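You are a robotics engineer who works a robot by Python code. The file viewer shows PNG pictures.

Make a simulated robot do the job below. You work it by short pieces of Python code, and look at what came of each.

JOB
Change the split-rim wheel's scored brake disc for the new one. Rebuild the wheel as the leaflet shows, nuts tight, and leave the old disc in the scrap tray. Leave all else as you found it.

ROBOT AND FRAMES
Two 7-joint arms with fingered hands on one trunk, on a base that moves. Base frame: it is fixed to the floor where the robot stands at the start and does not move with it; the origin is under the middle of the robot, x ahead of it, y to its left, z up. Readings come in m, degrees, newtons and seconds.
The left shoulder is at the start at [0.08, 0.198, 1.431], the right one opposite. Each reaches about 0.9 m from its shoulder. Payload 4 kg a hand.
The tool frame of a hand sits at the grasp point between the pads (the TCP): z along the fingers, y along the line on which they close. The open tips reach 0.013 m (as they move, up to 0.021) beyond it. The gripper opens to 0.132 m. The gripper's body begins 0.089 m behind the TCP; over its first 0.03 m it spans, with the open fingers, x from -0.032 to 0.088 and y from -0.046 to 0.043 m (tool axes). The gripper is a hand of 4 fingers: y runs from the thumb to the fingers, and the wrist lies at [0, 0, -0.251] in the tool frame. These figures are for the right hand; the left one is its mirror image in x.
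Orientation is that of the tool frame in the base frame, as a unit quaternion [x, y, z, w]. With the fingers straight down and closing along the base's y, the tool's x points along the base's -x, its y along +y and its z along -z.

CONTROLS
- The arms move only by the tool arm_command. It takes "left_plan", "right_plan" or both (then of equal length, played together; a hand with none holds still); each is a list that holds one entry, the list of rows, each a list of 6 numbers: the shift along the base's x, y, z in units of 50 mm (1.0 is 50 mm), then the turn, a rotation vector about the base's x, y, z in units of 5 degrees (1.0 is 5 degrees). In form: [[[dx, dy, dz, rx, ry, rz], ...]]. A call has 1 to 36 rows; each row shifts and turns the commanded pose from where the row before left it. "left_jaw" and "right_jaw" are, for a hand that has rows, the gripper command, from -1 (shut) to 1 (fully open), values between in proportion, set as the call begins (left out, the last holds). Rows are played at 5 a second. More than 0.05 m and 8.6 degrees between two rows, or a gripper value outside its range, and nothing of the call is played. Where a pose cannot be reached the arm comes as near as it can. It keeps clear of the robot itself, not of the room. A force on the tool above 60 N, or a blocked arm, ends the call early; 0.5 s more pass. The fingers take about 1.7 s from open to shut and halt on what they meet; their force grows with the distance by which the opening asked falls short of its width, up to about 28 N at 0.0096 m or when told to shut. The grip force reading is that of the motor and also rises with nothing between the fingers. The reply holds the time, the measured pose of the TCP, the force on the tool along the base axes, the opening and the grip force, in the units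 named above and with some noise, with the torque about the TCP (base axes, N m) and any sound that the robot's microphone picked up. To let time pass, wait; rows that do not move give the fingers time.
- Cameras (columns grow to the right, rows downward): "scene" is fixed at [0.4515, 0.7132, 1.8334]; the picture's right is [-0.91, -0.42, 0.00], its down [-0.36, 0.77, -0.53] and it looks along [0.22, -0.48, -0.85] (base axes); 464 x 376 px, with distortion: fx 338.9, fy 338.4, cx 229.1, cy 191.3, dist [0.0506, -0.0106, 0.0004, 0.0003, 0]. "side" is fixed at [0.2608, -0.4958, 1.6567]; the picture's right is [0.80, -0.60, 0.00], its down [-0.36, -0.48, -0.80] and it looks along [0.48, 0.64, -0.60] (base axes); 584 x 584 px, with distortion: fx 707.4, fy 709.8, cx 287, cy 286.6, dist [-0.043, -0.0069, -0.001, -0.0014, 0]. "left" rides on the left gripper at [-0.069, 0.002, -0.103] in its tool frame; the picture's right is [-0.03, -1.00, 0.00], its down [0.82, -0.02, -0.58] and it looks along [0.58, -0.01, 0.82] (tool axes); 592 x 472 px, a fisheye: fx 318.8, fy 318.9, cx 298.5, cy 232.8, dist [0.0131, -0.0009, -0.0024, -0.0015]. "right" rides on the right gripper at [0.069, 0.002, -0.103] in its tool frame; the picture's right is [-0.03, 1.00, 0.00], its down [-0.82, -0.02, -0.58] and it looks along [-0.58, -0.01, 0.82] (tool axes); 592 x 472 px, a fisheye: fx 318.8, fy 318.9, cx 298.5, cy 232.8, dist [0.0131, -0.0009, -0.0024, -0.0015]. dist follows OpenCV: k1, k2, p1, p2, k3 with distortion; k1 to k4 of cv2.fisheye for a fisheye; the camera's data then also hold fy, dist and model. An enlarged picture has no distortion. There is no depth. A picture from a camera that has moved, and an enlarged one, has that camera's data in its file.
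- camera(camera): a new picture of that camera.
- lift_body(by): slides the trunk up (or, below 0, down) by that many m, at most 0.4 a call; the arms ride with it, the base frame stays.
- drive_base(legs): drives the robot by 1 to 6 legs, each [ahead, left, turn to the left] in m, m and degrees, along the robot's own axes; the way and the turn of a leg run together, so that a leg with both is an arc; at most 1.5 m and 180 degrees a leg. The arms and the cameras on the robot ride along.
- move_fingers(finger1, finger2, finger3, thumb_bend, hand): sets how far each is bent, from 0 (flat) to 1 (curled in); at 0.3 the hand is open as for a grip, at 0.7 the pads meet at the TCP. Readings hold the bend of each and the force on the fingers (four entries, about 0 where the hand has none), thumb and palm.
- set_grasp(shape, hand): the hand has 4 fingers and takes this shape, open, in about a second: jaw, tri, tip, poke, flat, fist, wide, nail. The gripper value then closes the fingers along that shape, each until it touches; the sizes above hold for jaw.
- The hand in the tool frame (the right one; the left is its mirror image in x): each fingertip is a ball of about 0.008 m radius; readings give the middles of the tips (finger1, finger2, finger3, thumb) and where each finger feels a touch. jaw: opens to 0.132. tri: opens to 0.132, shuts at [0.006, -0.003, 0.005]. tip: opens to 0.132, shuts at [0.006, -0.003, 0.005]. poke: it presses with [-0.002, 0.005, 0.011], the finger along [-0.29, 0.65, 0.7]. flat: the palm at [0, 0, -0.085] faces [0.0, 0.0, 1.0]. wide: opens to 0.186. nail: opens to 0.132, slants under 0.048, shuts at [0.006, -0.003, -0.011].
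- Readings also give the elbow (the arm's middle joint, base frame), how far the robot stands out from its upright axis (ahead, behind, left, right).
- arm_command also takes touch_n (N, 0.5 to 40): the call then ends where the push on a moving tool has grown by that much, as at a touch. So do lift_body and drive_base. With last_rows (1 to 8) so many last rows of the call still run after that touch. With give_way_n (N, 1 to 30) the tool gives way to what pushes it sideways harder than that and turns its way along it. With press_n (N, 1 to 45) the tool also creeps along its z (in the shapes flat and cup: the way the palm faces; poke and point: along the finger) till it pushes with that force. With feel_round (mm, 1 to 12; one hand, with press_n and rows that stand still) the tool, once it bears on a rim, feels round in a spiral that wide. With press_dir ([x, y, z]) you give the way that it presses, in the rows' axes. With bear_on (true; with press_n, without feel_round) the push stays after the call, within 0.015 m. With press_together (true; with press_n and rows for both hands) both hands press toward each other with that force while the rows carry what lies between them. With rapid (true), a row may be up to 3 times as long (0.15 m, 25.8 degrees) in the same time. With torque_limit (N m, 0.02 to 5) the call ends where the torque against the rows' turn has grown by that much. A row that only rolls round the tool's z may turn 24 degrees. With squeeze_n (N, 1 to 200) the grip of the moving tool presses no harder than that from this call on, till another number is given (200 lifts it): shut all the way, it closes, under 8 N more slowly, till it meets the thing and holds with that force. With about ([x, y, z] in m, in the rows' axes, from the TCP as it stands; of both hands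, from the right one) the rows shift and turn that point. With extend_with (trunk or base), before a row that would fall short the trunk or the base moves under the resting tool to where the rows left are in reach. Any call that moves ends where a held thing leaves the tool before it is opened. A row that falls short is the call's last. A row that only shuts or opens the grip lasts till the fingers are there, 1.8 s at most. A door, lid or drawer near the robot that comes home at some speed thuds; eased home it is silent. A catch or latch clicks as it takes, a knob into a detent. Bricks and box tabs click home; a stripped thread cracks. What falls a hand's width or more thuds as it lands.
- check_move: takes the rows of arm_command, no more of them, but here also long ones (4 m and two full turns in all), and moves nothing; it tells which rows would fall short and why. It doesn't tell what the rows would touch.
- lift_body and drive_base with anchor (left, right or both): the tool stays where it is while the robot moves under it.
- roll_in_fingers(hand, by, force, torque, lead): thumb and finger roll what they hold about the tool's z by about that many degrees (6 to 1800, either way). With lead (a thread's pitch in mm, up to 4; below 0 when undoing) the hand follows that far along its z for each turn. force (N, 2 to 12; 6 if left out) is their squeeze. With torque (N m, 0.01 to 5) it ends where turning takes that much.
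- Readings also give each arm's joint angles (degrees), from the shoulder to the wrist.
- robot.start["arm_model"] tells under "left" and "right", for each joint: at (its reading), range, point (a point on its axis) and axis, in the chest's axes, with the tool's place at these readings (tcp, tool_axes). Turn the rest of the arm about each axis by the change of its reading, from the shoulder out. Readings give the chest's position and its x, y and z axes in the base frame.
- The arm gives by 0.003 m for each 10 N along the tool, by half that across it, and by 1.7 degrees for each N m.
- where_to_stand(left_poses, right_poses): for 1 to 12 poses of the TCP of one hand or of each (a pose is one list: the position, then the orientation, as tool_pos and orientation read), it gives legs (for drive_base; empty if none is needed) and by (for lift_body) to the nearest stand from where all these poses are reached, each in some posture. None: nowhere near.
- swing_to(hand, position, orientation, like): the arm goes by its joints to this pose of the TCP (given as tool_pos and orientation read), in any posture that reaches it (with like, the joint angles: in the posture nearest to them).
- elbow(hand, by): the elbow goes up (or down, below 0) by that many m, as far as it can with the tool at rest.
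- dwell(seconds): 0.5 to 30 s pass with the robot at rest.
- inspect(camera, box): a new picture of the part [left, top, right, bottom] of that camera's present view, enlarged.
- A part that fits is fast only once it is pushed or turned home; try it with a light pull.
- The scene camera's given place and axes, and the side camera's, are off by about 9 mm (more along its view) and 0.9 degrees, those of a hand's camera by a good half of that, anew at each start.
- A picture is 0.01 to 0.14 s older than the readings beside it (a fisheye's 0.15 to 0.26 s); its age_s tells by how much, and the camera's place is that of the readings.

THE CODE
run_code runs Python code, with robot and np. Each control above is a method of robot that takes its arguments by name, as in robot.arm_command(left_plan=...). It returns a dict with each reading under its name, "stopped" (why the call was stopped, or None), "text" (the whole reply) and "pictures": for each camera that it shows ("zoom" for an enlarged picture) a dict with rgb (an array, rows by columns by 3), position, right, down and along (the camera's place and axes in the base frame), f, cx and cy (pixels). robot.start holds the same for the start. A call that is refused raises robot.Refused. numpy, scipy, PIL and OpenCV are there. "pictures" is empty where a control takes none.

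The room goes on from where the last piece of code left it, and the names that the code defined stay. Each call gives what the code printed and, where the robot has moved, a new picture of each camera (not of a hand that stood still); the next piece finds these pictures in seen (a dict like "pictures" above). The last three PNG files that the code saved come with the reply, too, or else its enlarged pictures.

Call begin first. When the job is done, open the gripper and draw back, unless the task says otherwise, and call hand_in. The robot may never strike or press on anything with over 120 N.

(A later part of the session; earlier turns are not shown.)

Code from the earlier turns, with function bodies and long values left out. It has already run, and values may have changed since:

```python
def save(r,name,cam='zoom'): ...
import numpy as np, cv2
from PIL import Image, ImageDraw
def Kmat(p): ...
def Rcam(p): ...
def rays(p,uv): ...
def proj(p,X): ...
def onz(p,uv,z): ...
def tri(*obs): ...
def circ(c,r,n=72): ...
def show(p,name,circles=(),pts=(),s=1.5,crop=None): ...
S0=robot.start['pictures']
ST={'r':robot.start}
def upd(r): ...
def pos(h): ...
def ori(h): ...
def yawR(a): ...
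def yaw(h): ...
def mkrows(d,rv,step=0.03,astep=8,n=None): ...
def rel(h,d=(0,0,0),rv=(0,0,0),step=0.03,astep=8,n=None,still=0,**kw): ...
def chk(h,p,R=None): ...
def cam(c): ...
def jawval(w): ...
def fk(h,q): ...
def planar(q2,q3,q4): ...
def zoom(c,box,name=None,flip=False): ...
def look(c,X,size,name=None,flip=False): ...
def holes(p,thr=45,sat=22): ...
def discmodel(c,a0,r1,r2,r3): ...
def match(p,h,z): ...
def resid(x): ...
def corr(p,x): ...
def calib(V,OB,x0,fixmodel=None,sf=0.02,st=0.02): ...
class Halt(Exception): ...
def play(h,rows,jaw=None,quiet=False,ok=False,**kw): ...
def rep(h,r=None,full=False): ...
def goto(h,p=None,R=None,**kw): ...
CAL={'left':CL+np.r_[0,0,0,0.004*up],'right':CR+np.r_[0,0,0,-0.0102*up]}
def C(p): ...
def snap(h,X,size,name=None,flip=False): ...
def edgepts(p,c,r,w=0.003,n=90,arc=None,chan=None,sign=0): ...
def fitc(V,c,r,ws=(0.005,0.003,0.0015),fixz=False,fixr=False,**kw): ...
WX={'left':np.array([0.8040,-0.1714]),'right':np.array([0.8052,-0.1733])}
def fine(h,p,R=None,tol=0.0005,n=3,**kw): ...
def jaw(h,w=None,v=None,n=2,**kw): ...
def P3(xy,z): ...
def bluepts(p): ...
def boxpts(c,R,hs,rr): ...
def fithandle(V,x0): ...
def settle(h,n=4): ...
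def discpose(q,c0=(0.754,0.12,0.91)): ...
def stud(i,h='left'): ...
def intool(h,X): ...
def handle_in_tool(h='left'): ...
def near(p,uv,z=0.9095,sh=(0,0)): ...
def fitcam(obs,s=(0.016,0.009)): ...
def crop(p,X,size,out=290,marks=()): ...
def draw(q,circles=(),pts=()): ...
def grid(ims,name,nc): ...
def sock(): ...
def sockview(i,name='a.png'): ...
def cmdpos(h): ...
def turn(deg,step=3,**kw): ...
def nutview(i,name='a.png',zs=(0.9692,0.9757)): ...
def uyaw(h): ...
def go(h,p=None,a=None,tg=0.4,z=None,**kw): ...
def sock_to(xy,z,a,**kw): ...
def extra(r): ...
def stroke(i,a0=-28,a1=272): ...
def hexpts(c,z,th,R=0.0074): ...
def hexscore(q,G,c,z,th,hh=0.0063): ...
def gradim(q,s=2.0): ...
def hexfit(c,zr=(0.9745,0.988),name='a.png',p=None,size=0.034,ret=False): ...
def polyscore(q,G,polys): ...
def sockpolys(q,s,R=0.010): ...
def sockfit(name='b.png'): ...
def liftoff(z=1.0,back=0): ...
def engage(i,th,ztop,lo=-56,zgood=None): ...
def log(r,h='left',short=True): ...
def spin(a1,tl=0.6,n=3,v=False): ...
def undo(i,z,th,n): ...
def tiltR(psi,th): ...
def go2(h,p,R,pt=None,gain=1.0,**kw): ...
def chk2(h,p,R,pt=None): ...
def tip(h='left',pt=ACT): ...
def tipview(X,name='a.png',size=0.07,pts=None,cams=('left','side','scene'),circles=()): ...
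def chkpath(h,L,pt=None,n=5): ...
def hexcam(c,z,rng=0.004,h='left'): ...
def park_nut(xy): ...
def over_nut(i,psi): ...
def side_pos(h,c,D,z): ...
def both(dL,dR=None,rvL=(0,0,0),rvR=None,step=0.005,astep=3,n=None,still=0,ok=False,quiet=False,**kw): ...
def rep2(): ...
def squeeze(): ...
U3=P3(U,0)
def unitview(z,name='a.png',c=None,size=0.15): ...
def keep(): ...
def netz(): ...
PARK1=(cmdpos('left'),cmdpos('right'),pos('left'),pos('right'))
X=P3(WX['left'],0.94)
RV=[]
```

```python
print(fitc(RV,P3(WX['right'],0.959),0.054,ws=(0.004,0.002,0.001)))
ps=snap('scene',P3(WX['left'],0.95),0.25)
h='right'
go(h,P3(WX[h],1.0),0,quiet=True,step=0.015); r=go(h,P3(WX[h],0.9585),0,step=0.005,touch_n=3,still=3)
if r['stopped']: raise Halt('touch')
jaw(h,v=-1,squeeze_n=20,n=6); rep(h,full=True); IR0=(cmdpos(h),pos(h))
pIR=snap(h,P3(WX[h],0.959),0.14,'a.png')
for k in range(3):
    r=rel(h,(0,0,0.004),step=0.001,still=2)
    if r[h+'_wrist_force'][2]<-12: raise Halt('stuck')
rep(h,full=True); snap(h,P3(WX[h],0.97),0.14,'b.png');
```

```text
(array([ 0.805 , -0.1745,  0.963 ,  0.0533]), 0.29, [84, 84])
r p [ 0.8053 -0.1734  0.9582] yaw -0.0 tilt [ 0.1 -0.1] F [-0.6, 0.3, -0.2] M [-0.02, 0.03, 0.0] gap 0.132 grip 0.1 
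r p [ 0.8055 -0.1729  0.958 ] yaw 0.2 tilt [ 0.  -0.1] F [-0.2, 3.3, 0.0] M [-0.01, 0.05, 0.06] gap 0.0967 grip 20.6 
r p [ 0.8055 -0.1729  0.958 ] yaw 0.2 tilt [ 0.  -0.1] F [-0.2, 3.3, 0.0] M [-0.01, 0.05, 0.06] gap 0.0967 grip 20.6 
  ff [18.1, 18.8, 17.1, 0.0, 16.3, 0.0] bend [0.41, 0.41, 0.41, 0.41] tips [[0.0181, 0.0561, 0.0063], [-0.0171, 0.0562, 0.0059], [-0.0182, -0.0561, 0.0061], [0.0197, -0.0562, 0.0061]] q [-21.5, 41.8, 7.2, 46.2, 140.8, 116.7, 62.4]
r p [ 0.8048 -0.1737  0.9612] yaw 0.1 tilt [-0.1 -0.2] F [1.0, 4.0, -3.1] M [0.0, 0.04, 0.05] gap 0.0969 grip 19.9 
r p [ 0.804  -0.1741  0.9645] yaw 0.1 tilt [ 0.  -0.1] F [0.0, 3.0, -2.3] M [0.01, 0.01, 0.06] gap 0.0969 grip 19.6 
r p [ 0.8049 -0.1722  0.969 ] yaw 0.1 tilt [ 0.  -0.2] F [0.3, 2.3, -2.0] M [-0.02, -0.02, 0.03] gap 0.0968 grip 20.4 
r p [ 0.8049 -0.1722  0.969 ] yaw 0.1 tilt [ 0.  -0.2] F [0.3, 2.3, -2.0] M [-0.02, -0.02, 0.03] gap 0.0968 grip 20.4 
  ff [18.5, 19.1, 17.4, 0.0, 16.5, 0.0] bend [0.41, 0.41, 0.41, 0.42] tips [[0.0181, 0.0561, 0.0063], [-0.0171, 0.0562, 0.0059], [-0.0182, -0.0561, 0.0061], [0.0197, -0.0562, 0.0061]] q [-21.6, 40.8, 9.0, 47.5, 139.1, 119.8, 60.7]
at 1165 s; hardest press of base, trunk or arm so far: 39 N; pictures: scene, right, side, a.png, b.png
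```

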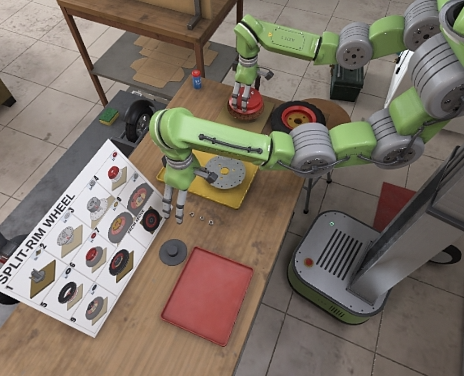

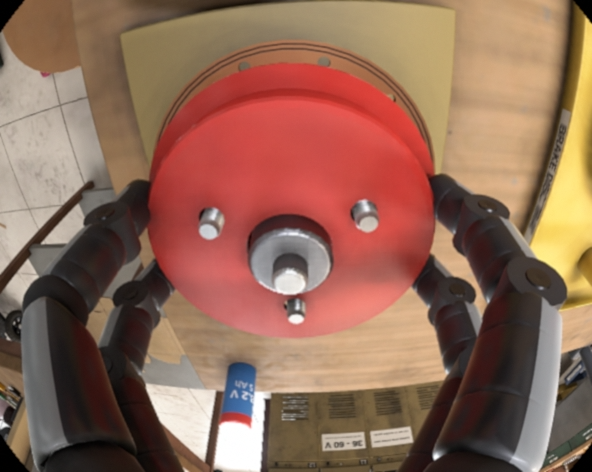

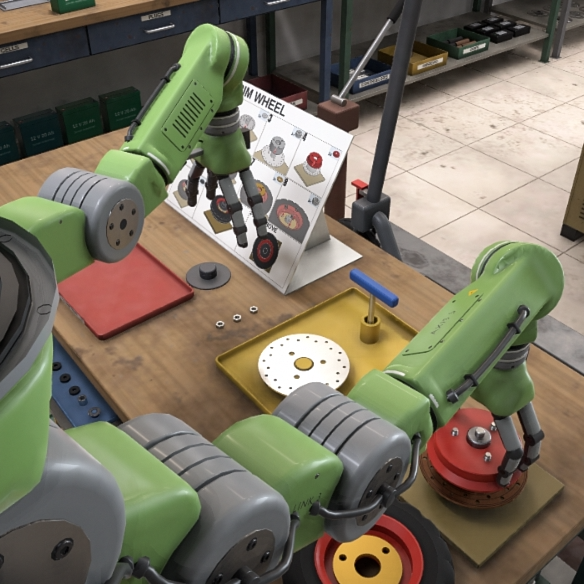

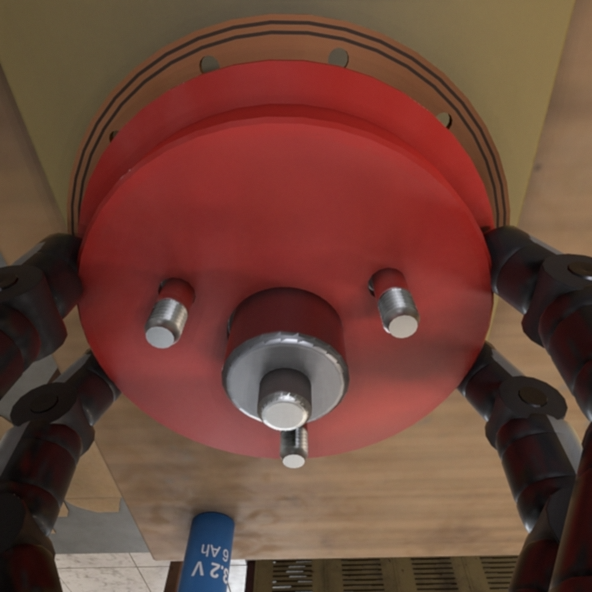

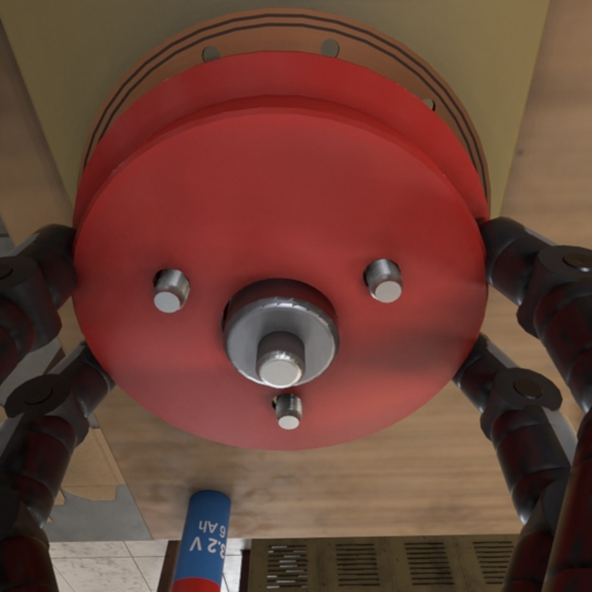

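```python
rel(h,(0,0.0013,0),n=1,still=2); rel(h,(0,0,0.012),step=0.002,still=2); rel(h,(0,0,0.045),step=0.005,still=3)
IR1=(cmdpos(h),pos(h),ori(h)); pIR1=snap(h,tip(h,[0,0,0]),0.14,'a.png')
IRP=np.array([0.580,0.03])
go(h,P3((0.70,-0.03),1.03),0,step=0.015,quiet=True); go(h,P3(IRP,0.99),0,step=0.015,quiet=True); go(h,P3(IRP,0.925),0,step=0.01,still=2)
r=rel(h,(0,0,-0.03),step=0.0015,touch_n=3); IRPARK=(cmdpos(h),pos(h)); print(IRPARK)
jaw(h,v=1,n=8); rep(h,full=True)
```

```text
r p [ 0.8046 -0.1722  0.9699] yaw 0.1 tilt [ 0.1 -0.1] F [-0.3, -0.3, -1.7] M [-0.03, -0.03, 0.01] gap 0.0963 grip 19.6 
r p [ 0.8042 -0.173   0.9823] yaw 0.1 tilt [ 0.1 -0.1] F [-0.1, 0.4, -2.0] M [-0.01, -0.02, -0.02] gap 0.0963 grip 20.0 
r p [ 0.807  -0.1727  1.0277] yaw 0.1 tilt [ 0.1 -0.1] F [-0.8, 0.3, -1.5] M [0.01, 0.01, 0.0] gap 0.0962 grip 20.4 
r p [0.5805 0.0317 0.9246] yaw 0.1 tilt [-0.   0.1] F [-0.2, -0.1, -1.0] M [0.0, -0.03, 0.0] gap 0.0965 grip 19.9 
r p [0.5802 0.0293 0.9017] yaw 0.1 tilt [0. 0.] F [-0.1, 0.5, 0.3] M [-0.06, 0.0, -0.01] gap 0.0965 grip 19.7 STOP
(array([0.58  , 0.0301, 0.902 ]), array([0.5802, 0.0293, 0.9017]))
r p [0.5801 0.0292 0.9019] yaw 0.1 tilt [-0.   0.1] F [0.1, 0.4, 0.5] M [-0.03, 0.0, -0.03] gap 0.1314 grip 0.1 
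r p [0.5801 0.0292 0.9019] yaw 0.1 tilt [-0.   0.1] F [0.1, 0.4, 0.5] M [-0.03, 0.0, -0.03] gap 0.1314 grip 0.1 
  ff [0.0, 0.0, 0.0, 0.0, 0.1, 0.0] bend [0.3, 0.3, 0.3, 0.3] tips [[0.0177, 0.0744, 0.005], [-0.0181, 0.0741, 0.0046], [-0.018, -0.0742, 0.006], [0.0193, -0.074, 0.0049]] q [-53.3, 15.7, 11.3, 75.7, 134.2, 128.4, 87.4]
at 1187 s; hardest press of base, trunk or arm so far: 39 N; pictures: scene, right, side, a.png
```

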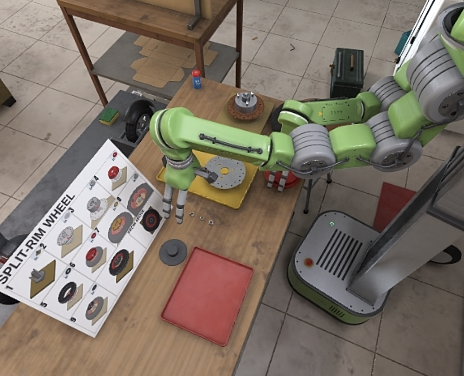

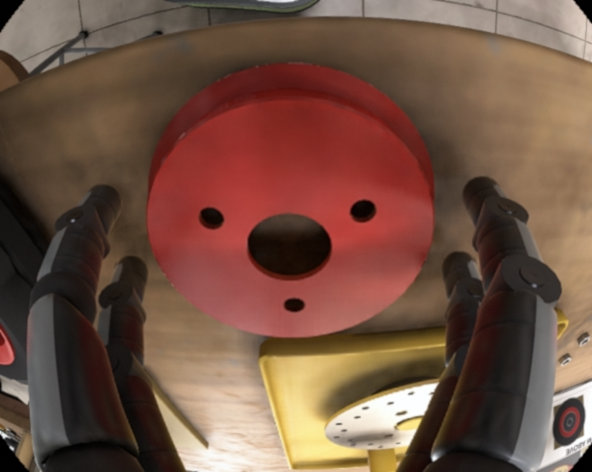

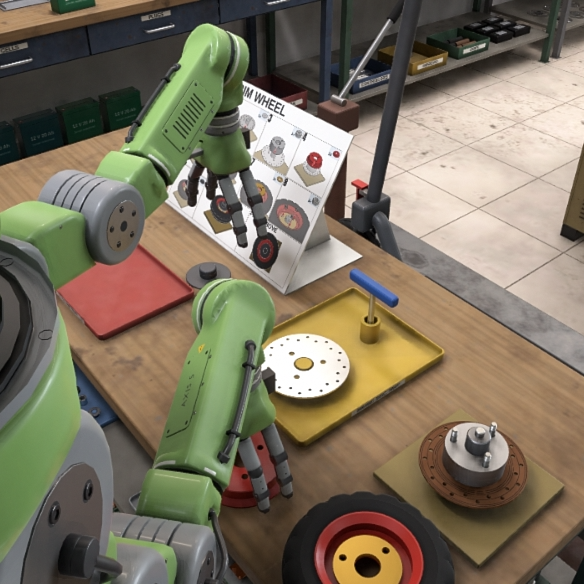

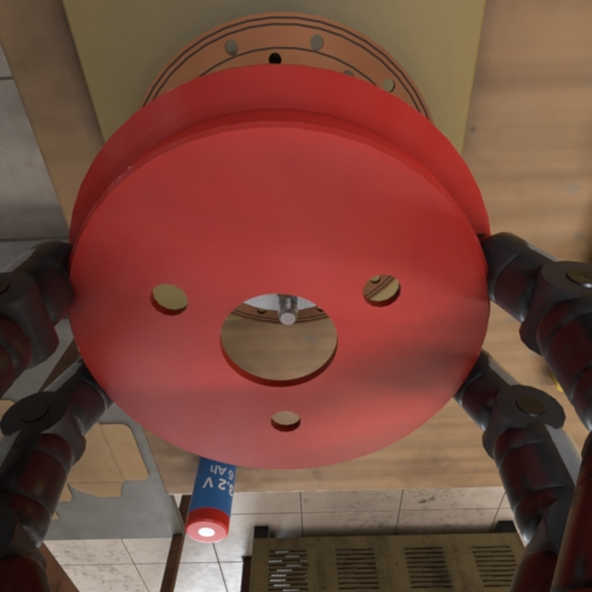

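```python
rel(h,(0,0,0.06),step=0.01,quiet=True); go(h,P3((0.70,-0.05),1.04),0,quiet=True)
WX['right']=np.array([0.8047,-0.1730])
RV=[]
for a in (90,0):
    go(h,P3(WX[h],1.03),a,still=5,quiet=True); RV.append(snap(h,P3(WX[h],0.95),0.18))
print('spacer top',fitc(RV,P3(WX[h],0.958),0.040,ws=(0.004,0.002,0.001)))
print('disc',fitc(RV,P3(WX[h],0.924),0.070,ws=(0.005,0.002,0.001),fixr=True))
Image.fromarray(RV[1]['rgb']).save('c.png')
X=P3(WX['left'],0.94); p=snap('side',X,0.17); q=snap('scene',X,0.25); c=WX['left']; circs=[(P3(c,0.958),0.040),(P3(c,0.924),0.070)]
grid([draw(crop(p,X,0.17,500),circs),draw(crop(q,X,0.17,500),circs)],'a.png',2)
```

```text
spacer top (array([ 0.805 , -0.1743,  0.9586,  0.0404]), 0.13, [90, 89])
disc (array([ 0.8049, -0.1732,  0.9271,  0.07  ]), 0.32, [86, 68])
at 1198 s; hardest press of base, trunk or arm so far: 39 N; pictures: scene, right, side, c.png, a.png
```

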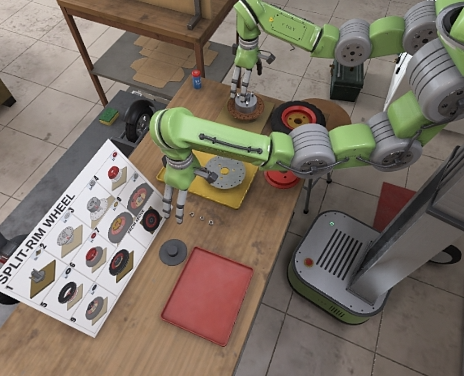

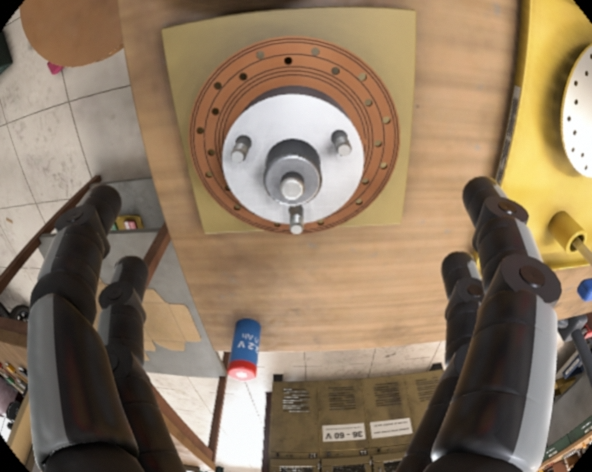

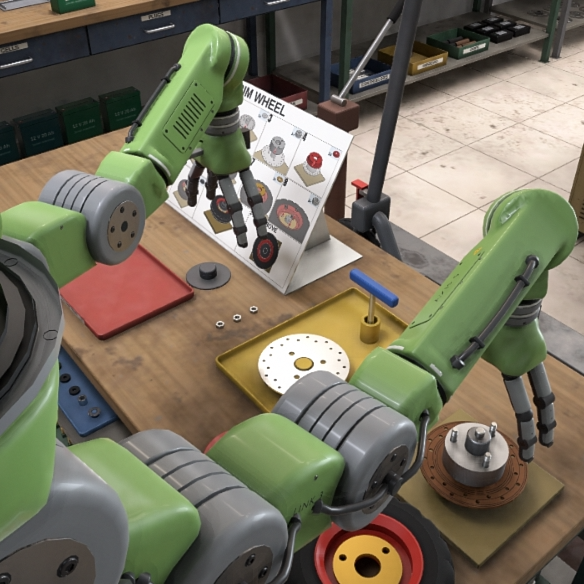

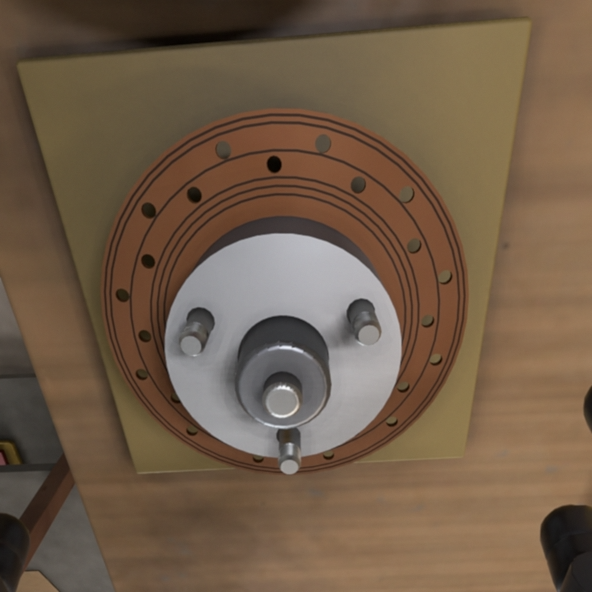

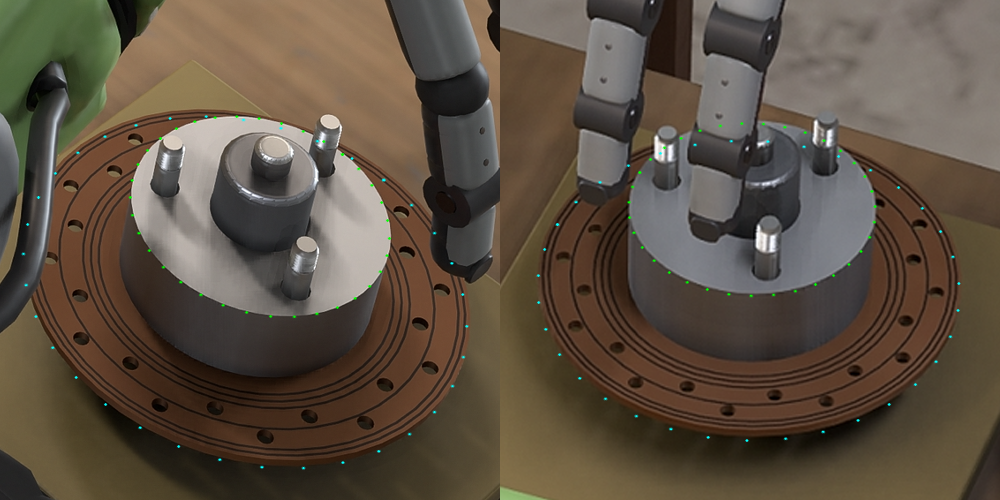

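```python
go(h,P3(WX[h],0.99),0,quiet=True,step=0.015,jaw=jawval(0.092)); r=go(h,P3(WX[h],0.951),0,step=0.005,touch_n=3,still=3)
if r['stopped']: raise Halt('touch')
jaw(h,v=-1,squeeze_n=20,n=6); rep(h,full=True); SP0=(cmdpos(h),pos(h))
def slide_up(h,dist,seg=0.006,wmax=14):
    for k in range(int(round(dist/seg))):
        F=np.array(ST['r'][h+'_wrist_force']); d=np.clip(F[:2]/2300*0.7,-0.001,0.001)*(np.abs(F[:2])>1.2)
        r=rel(h,(d[0],d[1],seg),step=0.0015,still=2,quiet=True); print('   z %.4f'%pos(h)[2],'F',r[h+'_wrist_force'],'M',r[h+'_moment'])
        if r[h+'_wrist_force'][2]<-wmax: raise Halt('stuck')
slide_up(h,0.054); SP1=(cmdpos(h),pos(h),ori(h)); print(SP0,SP1)
rel(h,(0,0,0.025),step=0.005,still=3); pSP1=snap(h,pos(h),0.12,'a.png')
```

```text
r p [ 0.8054 -0.1724  0.9515] yaw -0.0 tilt [ 0.  -0.1] F [0.5, 0.0, -0.1] M [-0.01, 0.03, 0.04] gap 0.0928 grip 0.0 
r p [ 0.8038 -0.1739  0.9506] yaw 0.0 tilt [-0.1 -0.1] F [0.0, 0.5, -0.8] M [-0.04, 0.0, 0.04] gap 0.0653 grip 20.4 
r p [ 0.8038 -0.1739  0.9506] yaw 0.0 tilt [-0.1 -0.1] F [0.0, 0.5, -0.8] M [-0.04, 0.0, 0.04] gap 0.0653 grip 20.4 
  ff [17.9, 17.9, 16.9, 0.0, 17.0, 0.1] bend [0.51, 0.51, 0.5, 0.5] tips [[0.0181, 0.0396, 0.0047], [-0.0182, 0.0401, 0.005], [-0.0175, -0.0413, 0.0044], [0.0197, -0.0415, 0.0049]] q [-21.7, 42.0, 6.5, 47.3, 140.2, 117.8, 62.1]
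   z 0.9567 F [0.1, 0.3, -3.4] M [0.0, -0.02, 0.01]
   z 0.9627 F [0.1, 0.9, -3.7] M [-0.03, 0.0, 0.03]
   z 0.9689 F [0.2, 1.9, -3.3] M [-0.01, 0.06, 0.02]
   z 0.9730 F [0.1, 0.1, -3.7] M [0.03, -0.03, 0.01]
   z 0.9810 F [0.0, 1.2, -3.1] M [0.0, 0.03, 0.04]
   z 0.9867 F [0.9, -0.4, -2.2] M [0.03, -0.01, -0.02]
   z 0.9935 F [0.0, -0.1, -3.5] M [0.02, 0.01, -0.03]
   z 0.9992 F [-0.6, -0.1, -3.0] M [0.0, 0.02, -0.02]
   z 1.0049 F [0.3, -0.5, -3.3] M [-0.01, -0.01, -0.02]
(array([ 0.805 , -0.1727,  0.9505]), array([ 0.8038, -0.1739,  0.9506])) (array([ 0.8048, -0.1725,  1.0045]), array([ 0.8047, -0.1728,  1.0049]), Rotation.from_matrix(array([[-1.   , -0.   , -0.002],
                            [ 0.   ,  1.   , -0.002],
                            [ 0.002, -0.002, -1.   ]])))
r p [ 0.8045 -0.1714  1.0292] yaw 0.0 tilt [-0.1 -0.1] F [0.6, 0.4, -3.2] M [-0.01, 0.03, 0.01] gap 0.0651 grip 20.4
at 1221 s; hardest press of base, trunk or arm so far: 39 N; pictures: scene, right, side, a.png
```

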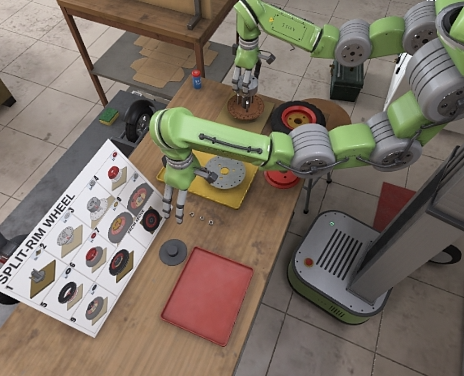

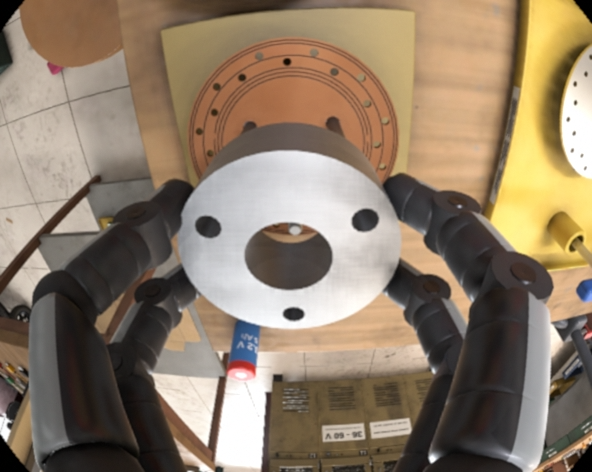

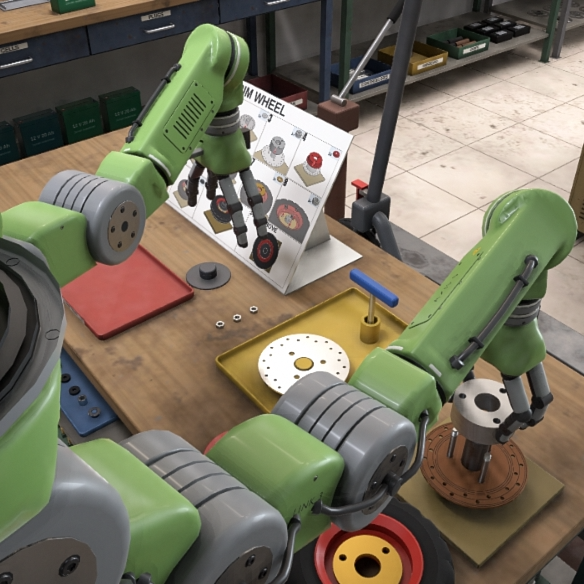

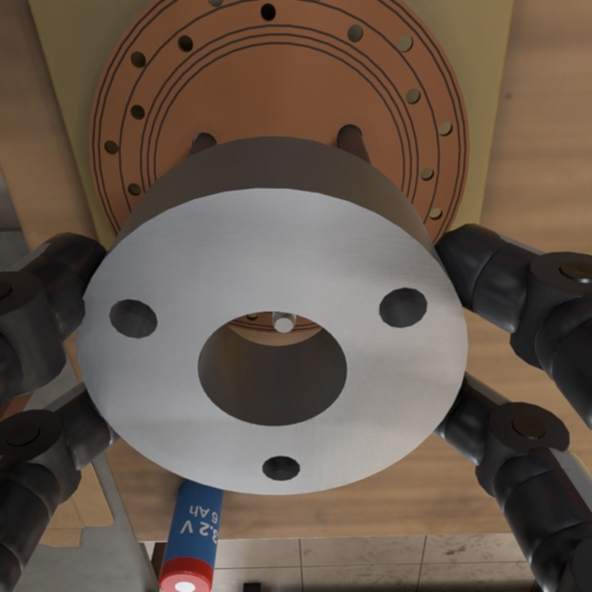

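```python
go('right',P3((0.74,-0.36),1.04),0,step=0.015,quiet=True); go('right',P3((0.66,-0.54),1.04),0,step=0.015)
h='left'
def wideval(w): return float(np.clip(2*w/0.186-1,-1,1))
go(h,[0.77,0.05,1.07],100,quiet=True); upd(robot.set_grasp(shape='wide',hand=h)); jaw(h,v=wideval(0.156),n=3,quiet=True)
LV=[]
for a in (120,31):
    go(h,P3(WX[h],1.02),a,quiet=True,still=5); LV.append(snap(h,P3(WX[h],0.93),0.18))
print('disc',fitc(LV,P3(WX[h],0.928),0.070,ws=(0.004,0.002,0.001),fixr=True)); rep(h,full=True)
go(h,P3(WX[h],0.96),31,quiet=True,step=0.015); r=go(h,P3(WX[h],0.9305),31,step=0.004,touch_n=3,still=3)
X=P3(WX[h],0.93)
def view3(X,size,name='a.png',cams=('side','scene'),circles=(),out=500,pts=()):
    grid([draw(crop(snap(c,X,max(size*1.1,0.25 if c=='scene' else 0.11)),X,size,out),circles,pts) for c in cams],name,len(cams))
view3(X,0.22)
```

```text
r p [ 0.6597 -0.5418  1.0389] yaw -0.0 tilt [ 0.  -0.1] F [-0.3, 0.0, -2.5] M [-0.04, -0.01, -0.01] gap 0.065 grip 19.6 
disc (array([ 0.8052, -0.1744,  0.9251,  0.07  ]), 0.2, [85, 57])
l p [ 0.8041 -0.1734  1.0199] yaw 31.2 tilt [-0.1 -0.1] F [0.7, 0.4, 0.8] M [-0.01, 0.02, -0.03] gap 0.1537 grip 0.0 
  ff [0.0, 0.1, 0.0, 0.0, 0.0, 0.0] bend [0.19, 0.19, 0.19, 0.16] tips [[-0.0171, 0.0862, -0.0017], [0.0181, 0.0851, -0.0017], [0.018, -0.0856, -0.002], [-0.0178, -0.0851, -0.0011]] q [-19.0, 29.0, 43.3, 27.4, 137.0, 123.8, -72.9]
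l p [ 0.804  -0.1718  0.9284] yaw 30.7 tilt [-0.1  0.1] F [-0.1, 0.1, 0.7] M [0.01, -0.01, 0.0] gap 0.1537 grip 0.0
at 1246 s; hardest press of base, trunk or arm so far: 39 N; pictures: scene, right, left, side, a.png
```

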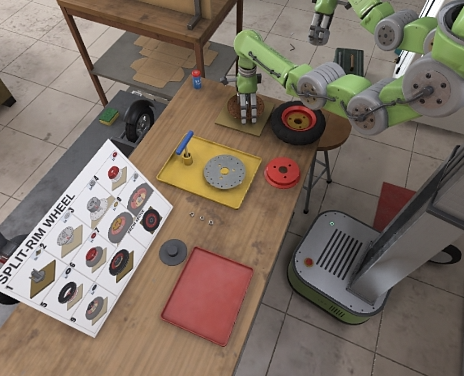

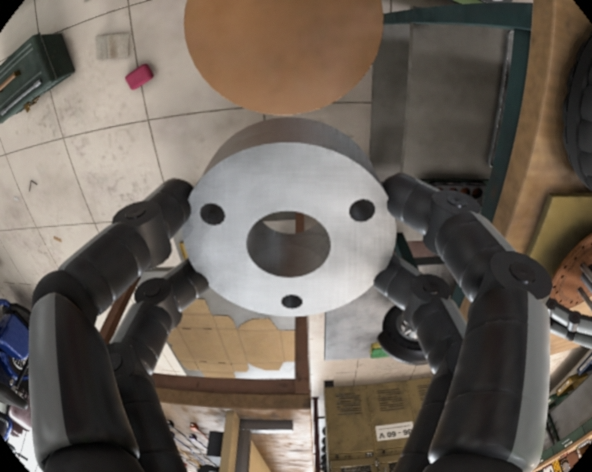

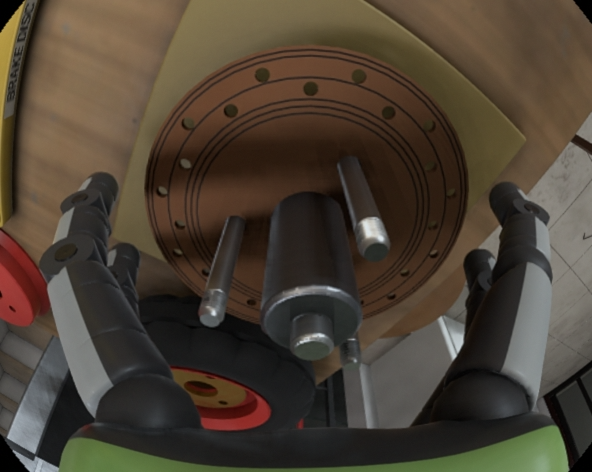

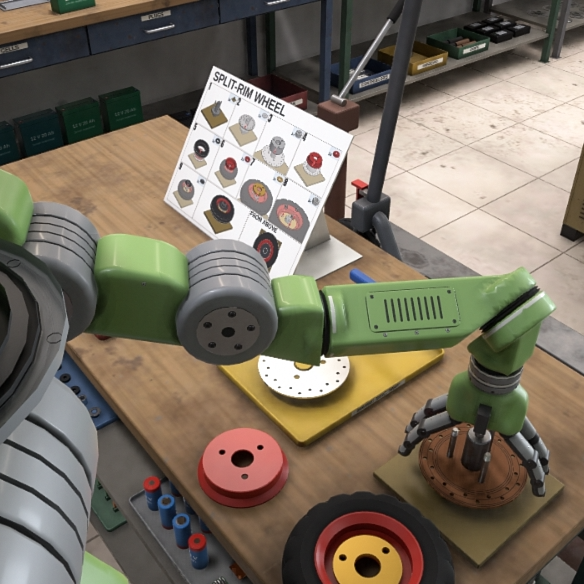

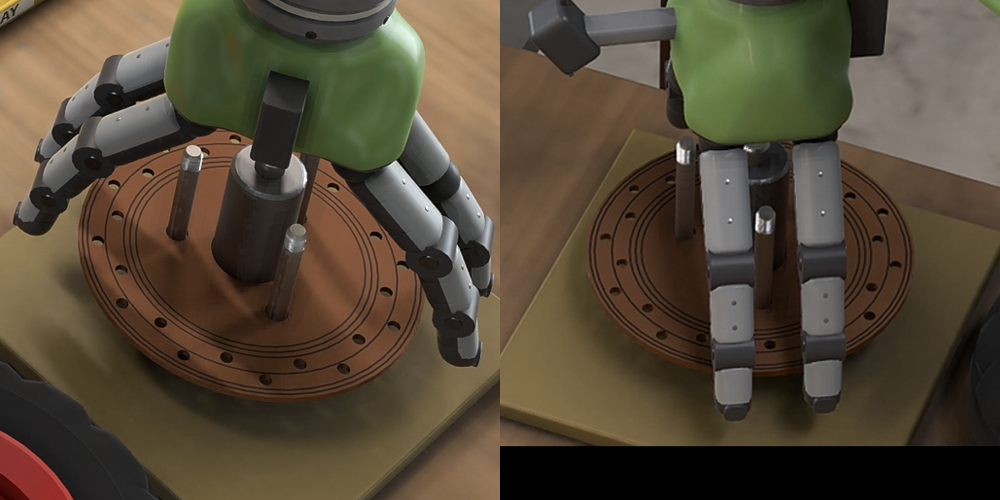

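```python
rel(h,(0,0,0.001),n=1,still=2)
jaw(h,v=wideval(0.11),squeeze_n=18,n=8); rep(h,full=True); OD0=(cmdpos(h),pos(h)); print(OD0)
pOD0=snap(h,pos(h),0.19,'b.png')
slide_up(h,0.018); rep(h,full=True); view3(pos(h),0.22)
```

```text
l p [ 0.8042 -0.1724  0.9295] yaw 30.7 tilt [-0.1  0.1] F [-0.8, 0.5, 0.0] M [0.05, -0.01, 0.02] gap 0.1537 grip 0.1 
l p [ 0.8045 -0.1726  0.9304] yaw 30.6 tilt [-0.1 -0.1] F [-1.3, 1.4, 2.5] M [-0.03, 0.01, -0.04] gap 0.1284 grip 17.7 
l p [ 0.8045 -0.1726  0.9304] yaw 30.6 tilt [-0.1 -0.1] F [-1.3, 1.4, 2.5] M [-0.03, 0.01, -0.04] gap 0.1284 grip 17.7 
  ff [15.5, 15.6, 16.8, 0.1, 12.4, 0.0] bend [0.32, 0.32, 0.3, 0.32] tips [[-0.0179, 0.0712, 0.0062], [0.0184, 0.0712, 0.006], [0.0187, -0.0745, 0.005], [-0.019, -0.0731, 0.0046]] q [-18.9, 33.2, 27.4, 27.8, 146.0, 107.1, -64.6]
(array([ 0.8045, -0.1719,  0.9311]), array([ 0.8045, -0.1726,  0.9304]))
   z 0.9351 F [0.4, 1.0, -3.6] M [0.03, -0.01, -0.03]
   z 0.9434 F [1.1, 1.0, -2.3] M [0.0, 0.01, -0.03]
   z 0.9473 F [0.5, 0.4, -3.6] M [0.0, -0.02, -0.03]
l p [ 0.8027 -0.172   0.9473] yaw 30.6 tilt [-0.1 -0. ] F [0.5, 0.4, -3.6] M [0.0, -0.02, -0.03] gap 0.1283 grip 17.9 
  ff [15.7, 15.4, 17.8, 0.0, 13.2, 0.0] bend [0.32, 0.32, 0.3, 0.32] tips [[-0.0179, 0.0712, 0.0062], [0.0184, 0.0712, 0.006], [0.0187, -0.0745, 0.005], [-0.0184, -0.074, 0.004]] q [-19.0, 31.2, 31.3, 28.7, 143.9, 111.1, -66.5]
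at 1256 s; hardest press of base, trunk or arm so far: 39 N; pictures: scene, left, side, b.png, a.png
```

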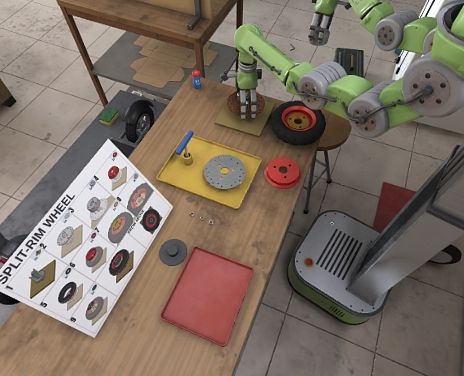

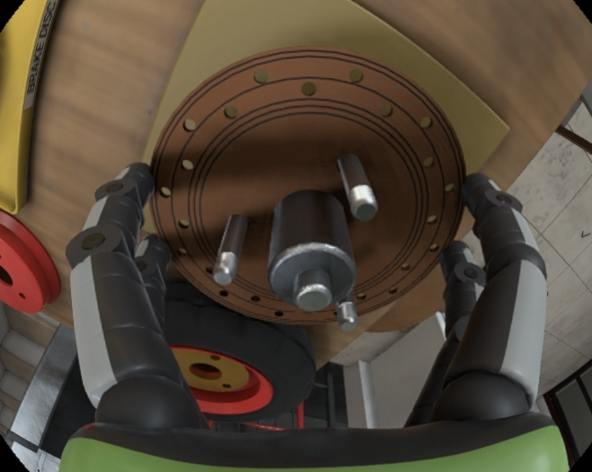

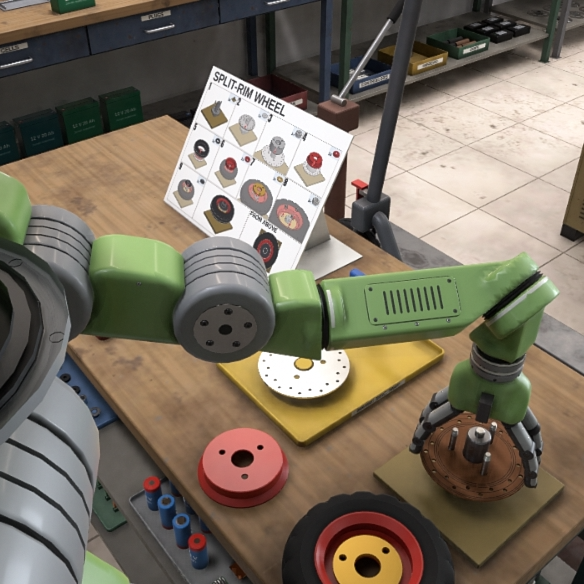

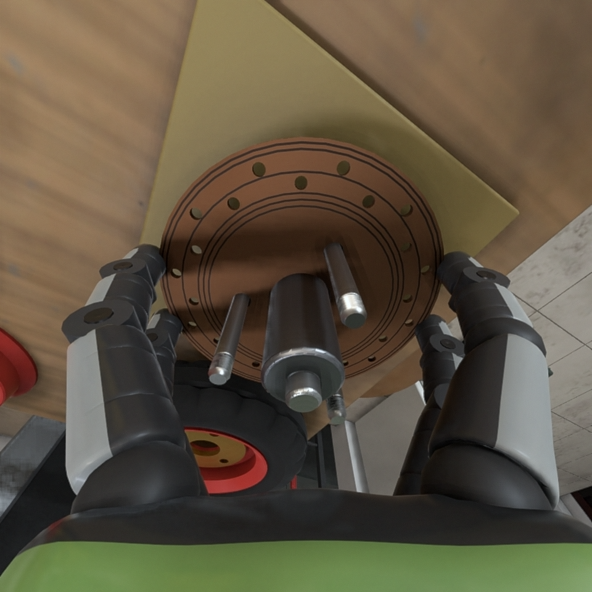

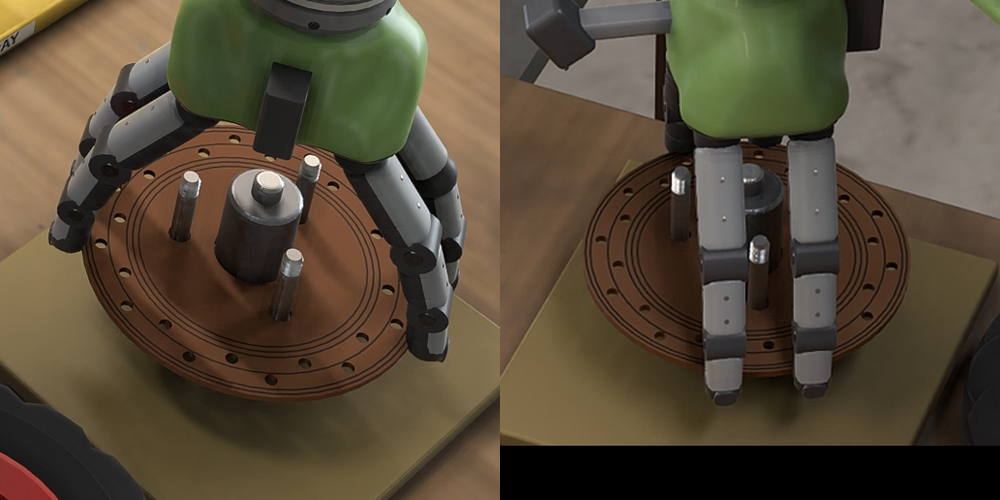

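```python
slide_up(h,0.036); OD1=(cmdpos(h),pos(h),ori(h)); print(OD1[:2]); pOD1=snap(h,pos(h),0.16,'b.png')
rel(h,(0,0,0.04),step=0.005,still=2,quiet=True)
sdc=corr(S0['side'],CAL['side']); scc=corr(S0['scene'],CAL['scene'])
T1=onz(sdc,[(46,276),(133,240),(194,292),(102,338)],0.893); T2=onz(scc,[(161,316),(195,247),(255,268),(224,348)],0.893); print(T1,T2,T1.mean(0),T2.mean(0))
SCRAP=(T1.mean(0)+T2.mean(0))[:2]/2
go(h,[0.76,0.05,1.04],20,step=0.012,astep=4,quiet=True); go(h,[0.70,0.32,1.02],2,step=0.012,astep=4,quiet=True); go(h,P3(SCRAP,0.97),2,step=0.012,quiet=True); go(h,P3(SCRAP,0.925),2,step=0.008,still=2); rep(h,full=True)
view3(P3(SCRAP,0.9),0.3,circles=[(P3(SCRAP,0.885),0.09)])
```

```text
> stopped in row 4 (left hand): the held thing left the tool; the commanded pose is now the measured one
l p [ 0.7993 -0.1591  0.95  ] yaw 31.1 tilt [-0.8  0.8] F [-8.4, 15.7, 2.7] M [0.22, 0.14, 0.0] gap 0.0924 grip 18.0 STOP
  ff [9.5, 9.7, 1.3, 0.0, 0.1, 0.1] bend [0.4, 0.4, 0.52, 0.37] tips [[-0.0182, 0.0558, 0.0096], [0.0177, 0.0571, 0.0098], [0.0182, -0.0361, 0.012], [-0.0179, -0.0552, 0.0094]] q [-18.5, 30.2, 32.7, 28.5, 142.5, 113.1, -67.7]
Traceback (most recent call last):
  File "code99", line 2, in <module>
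    slide_up(h,0.036); OD1=(cmdpos(h),pos(h),ori(h)); print(OD1[:2]); pOD1=snap(h,pos(h),0.16,'b.png')
    ~~~~~~~~^^^^^^^^^
  File "code96", line 8, in slide_up
    r=rel(h,(d[0],d[1],seg),step=0.0015,still=2,quiet=True); print('   z %.4f'%pos(h)[2],'F',r[h+'_wrist_force'],'M',r[h+'_moment'])
  File "code24", line 10, in play
    if bad: rep(h,r,True); raise Halt(str(r['stopped']))
                           ^^^^^^^^^^^^^^^^^^^^^^^^^^^^^
Halt: stopped in row 4 (left hand): the held thing left the tool; the commanded pose is now the measured one
at 1257 s; hardest press of base, trunk or arm so far: 39 N; pictures: scene, right, left, side
```

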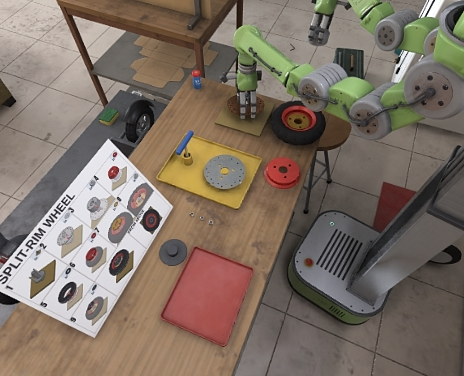

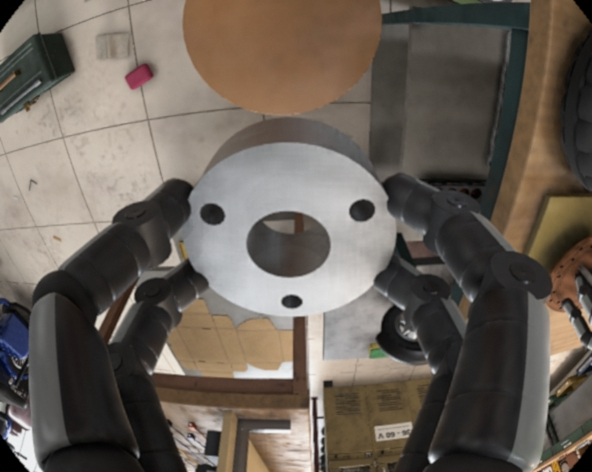

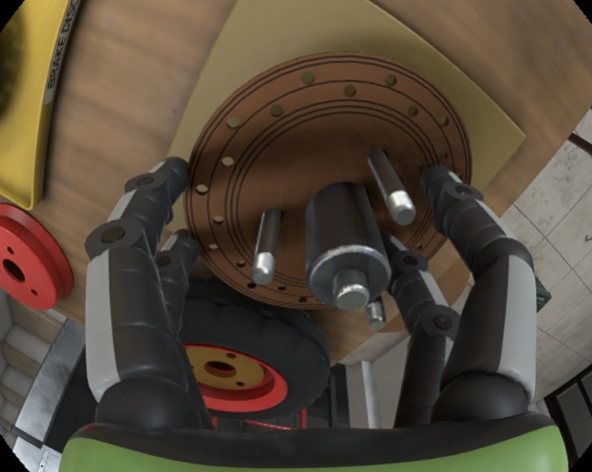

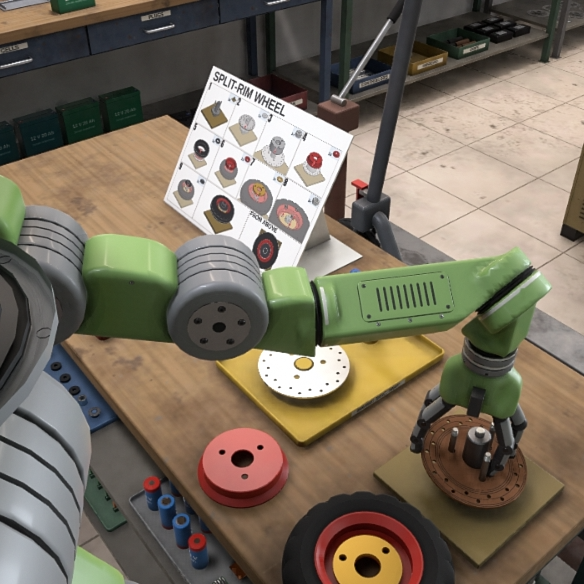

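```python
view3(P3(WX[h],0.94),0.2,'a.png')
jaw(h,v=wideval(0.16),n=8,ok=True); rep(h,full=True)
view3(P3(WX[h],0.94),0.2,'b.png',circles=[(P3(WX[h],0.928),0.070)])
```

```text
l p [ 0.8008 -0.1665  0.9509] yaw 31.0 tilt [-0.5  0.3] F [-0.5, 0.4, -0.5] M [0.0, -0.01, -0.02] gap 0.1589 grip 0.0 
l p [ 0.8008 -0.1665  0.9509] yaw 31.0 tilt [-0.5  0.3] F [-0.5, 0.4, -0.5] M [0.0, -0.01, -0.02] gap 0.1589 grip 0.0 
  ff [0.0, 0.1, 0.0, 0.0, 0.1, 0.0] bend [0.17, 0.17, 0.17, 0.11] tips [[-0.0173, 0.0879, -0.002], [0.0173, 0.0876, -0.0034], [0.0185, -0.0881, -0.0028], [-0.019, -0.0873, -0.0029]] q [-18.7, 30.1, 32.7, 28.9, 143.1, 112.6, -67.4]
at 1260 s; hardest press of base, trunk or arm so far: 39 N; pictures: scene, left, side, a.png, b.png
```

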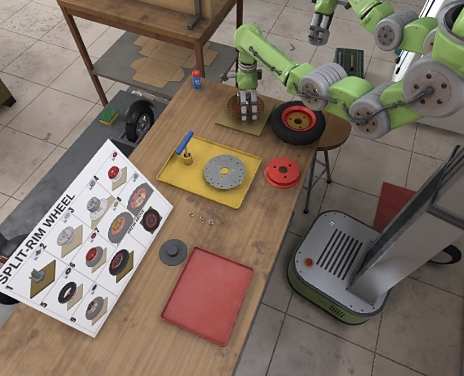

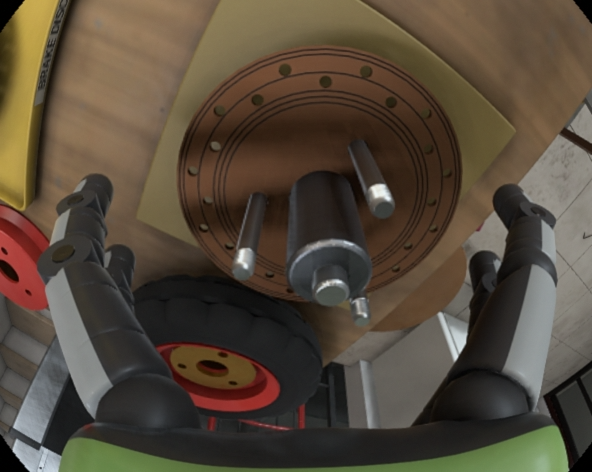

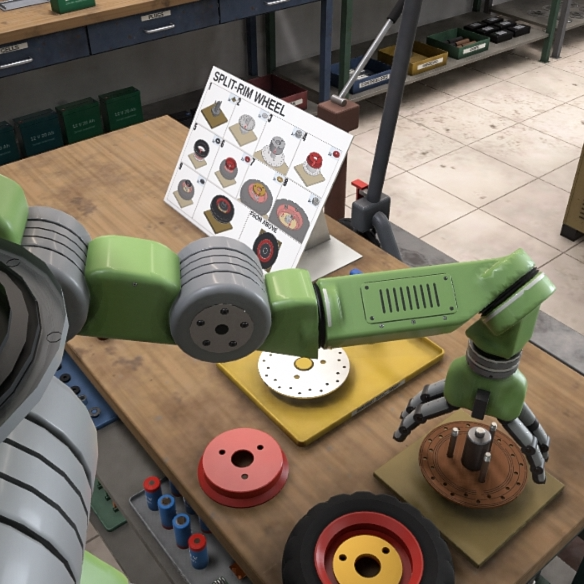

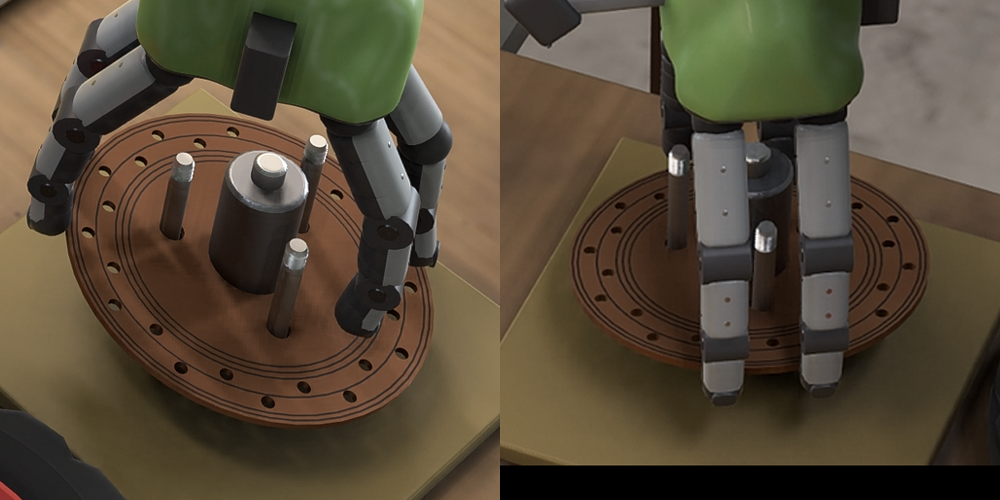

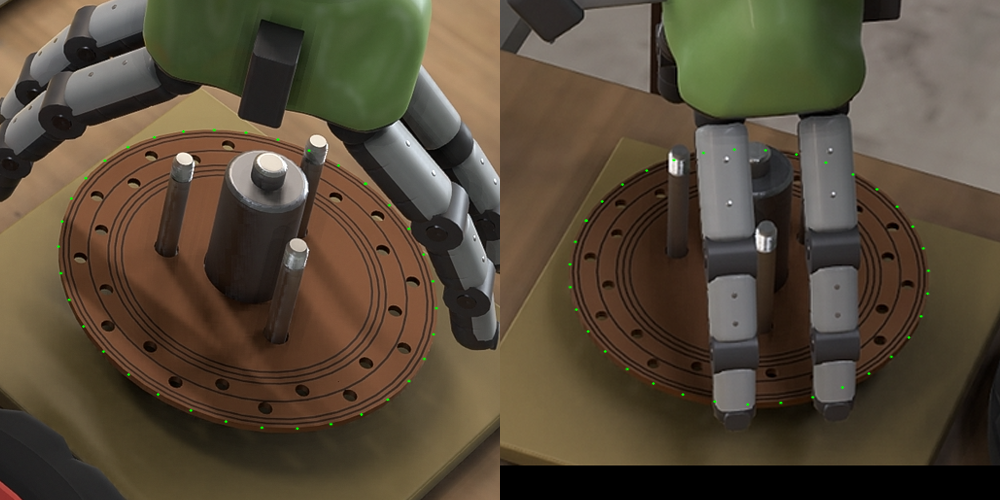

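```python
go(h,P3(WX[h],0.945),31,quiet=True,step=0.005,jaw=wideval(0.156)); r=go(h,P3(WX[h],0.9235),31,step=0.004,touch_n=3,still=3)
if r['stopped']: raise Halt('touch')
jaw(h,v=wideval(0.11),squeeze_n=14,n=8); rep(h,full=True); OD0=(cmdpos(h),pos(h)); print(OD0)
X=P3(WX[h]+0.07*np.array([0.515,-0.857]),0.925); X2=P3(WX[h]-0.07*np.array([0.515,-0.857]),0.925)
ims=[crop(snap('side',x,0.11),x,0.08,400)['rgb'] for x in (X2,X)]
slide_up(h,0.012); rep(h,full=True); upd(robot.dwell(seconds=10)); rep(h,full=True)
ims+=[crop(snap('side',x,0.11),x,0.08,400)['rgb'] for x in (X2+[0,0,0.012],X+[0,0,0.012])]
grid(ims,'a.png',2)
```

```text
l p [ 0.8052 -0.1735  0.9234] yaw 31.0 tilt [0.  0.3] F [0.4, 0.1, 0.1] M [0.03, 0.0, 0.02] gap 0.1582 grip 0.1 
l p [ 0.8051 -0.1734  0.9239] yaw 31.0 tilt [-0.1  0.2] F [-0.2, 1.4, 1.3] M [0.05, 0.05, -0.03] gap 0.1284 grip 14.2 
l p [ 0.8051 -0.1734  0.9239] yaw 31.0 tilt [-0.1  0.2] F [-0.2, 1.4, 1.3] M [0.05, 0.05, -0.03] gap 0.1284 grip 14.2 
  ff [14.2, 11.3, 14.0, 0.0, 10.6, 0.1] bend [0.31, 0.31, 0.3, 0.31] tips [[-0.0177, 0.0723, 0.0045], [0.0182, 0.0731, 0.0051], [0.0178, -0.0753, 0.0038], [-0.0185, -0.0736, 0.0032]] q [-19.1, 34.3, 25.4, 27.5, 146.5, 105.5, -63.5]
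(array([ 0.805 , -0.1723,  0.9228]), array([ 0.8051, -0.1734,  0.9239]))
   z 0.9271 F [-0.9, -0.6, -3.1] M [-0.01, -0.01, -0.03]
   z 0.9338 F [0.3, -1.0, -3.6] M [-0.01, -0.02, 0.0]
l p [ 0.806  -0.1729  0.9338] yaw 31.0 tilt [0.  0.3] F [0.3, -1.0, -3.6] M [-0.01, -0.02, 0.0] gap 0.1284 grip 14.0 
  ff [14.6, 11.4, 14.7, 0.0, 11.1, 0.0] bend [0.31, 0.31, 0.3, 0.32] tips [[-0.0177, 0.0723, 0.0045], [0.0182, 0.0731, 0.0051], [0.0178, -0.0733, 0.0056], [-0.0184, -0.0732, 0.0043]] q [-19.2, 32.8, 27.9, 28.4, 145.3, 107.8, -64.5]
l p [ 0.8059 -0.1729  0.9336] yaw 30.9 tilt [0.  0.3] F [0.2, -1.1, -3.1] M [-0.01, -0.01, -0.07] gap 0.1291 grip 14.0 
  ff [16.4, 10.7, 14.1, 0.1, 13.8, 0.0] bend [0.31, 0.3, 0.3, 0.31] tips [[-0.0174, 0.0728, 0.0051], [0.0182, 0.0731, 0.0051], [0.0178, -0.0733, 0.0056], [-0.0192, -0.0733, 0.0051]] q [-19.2, 32.8, 27.9, 28.3, 145.3, 107.8, -64.6]
at 1279 s; hardest press of base, trunk or arm so far: 39 N; pictures: scene, left, side, a.png
```

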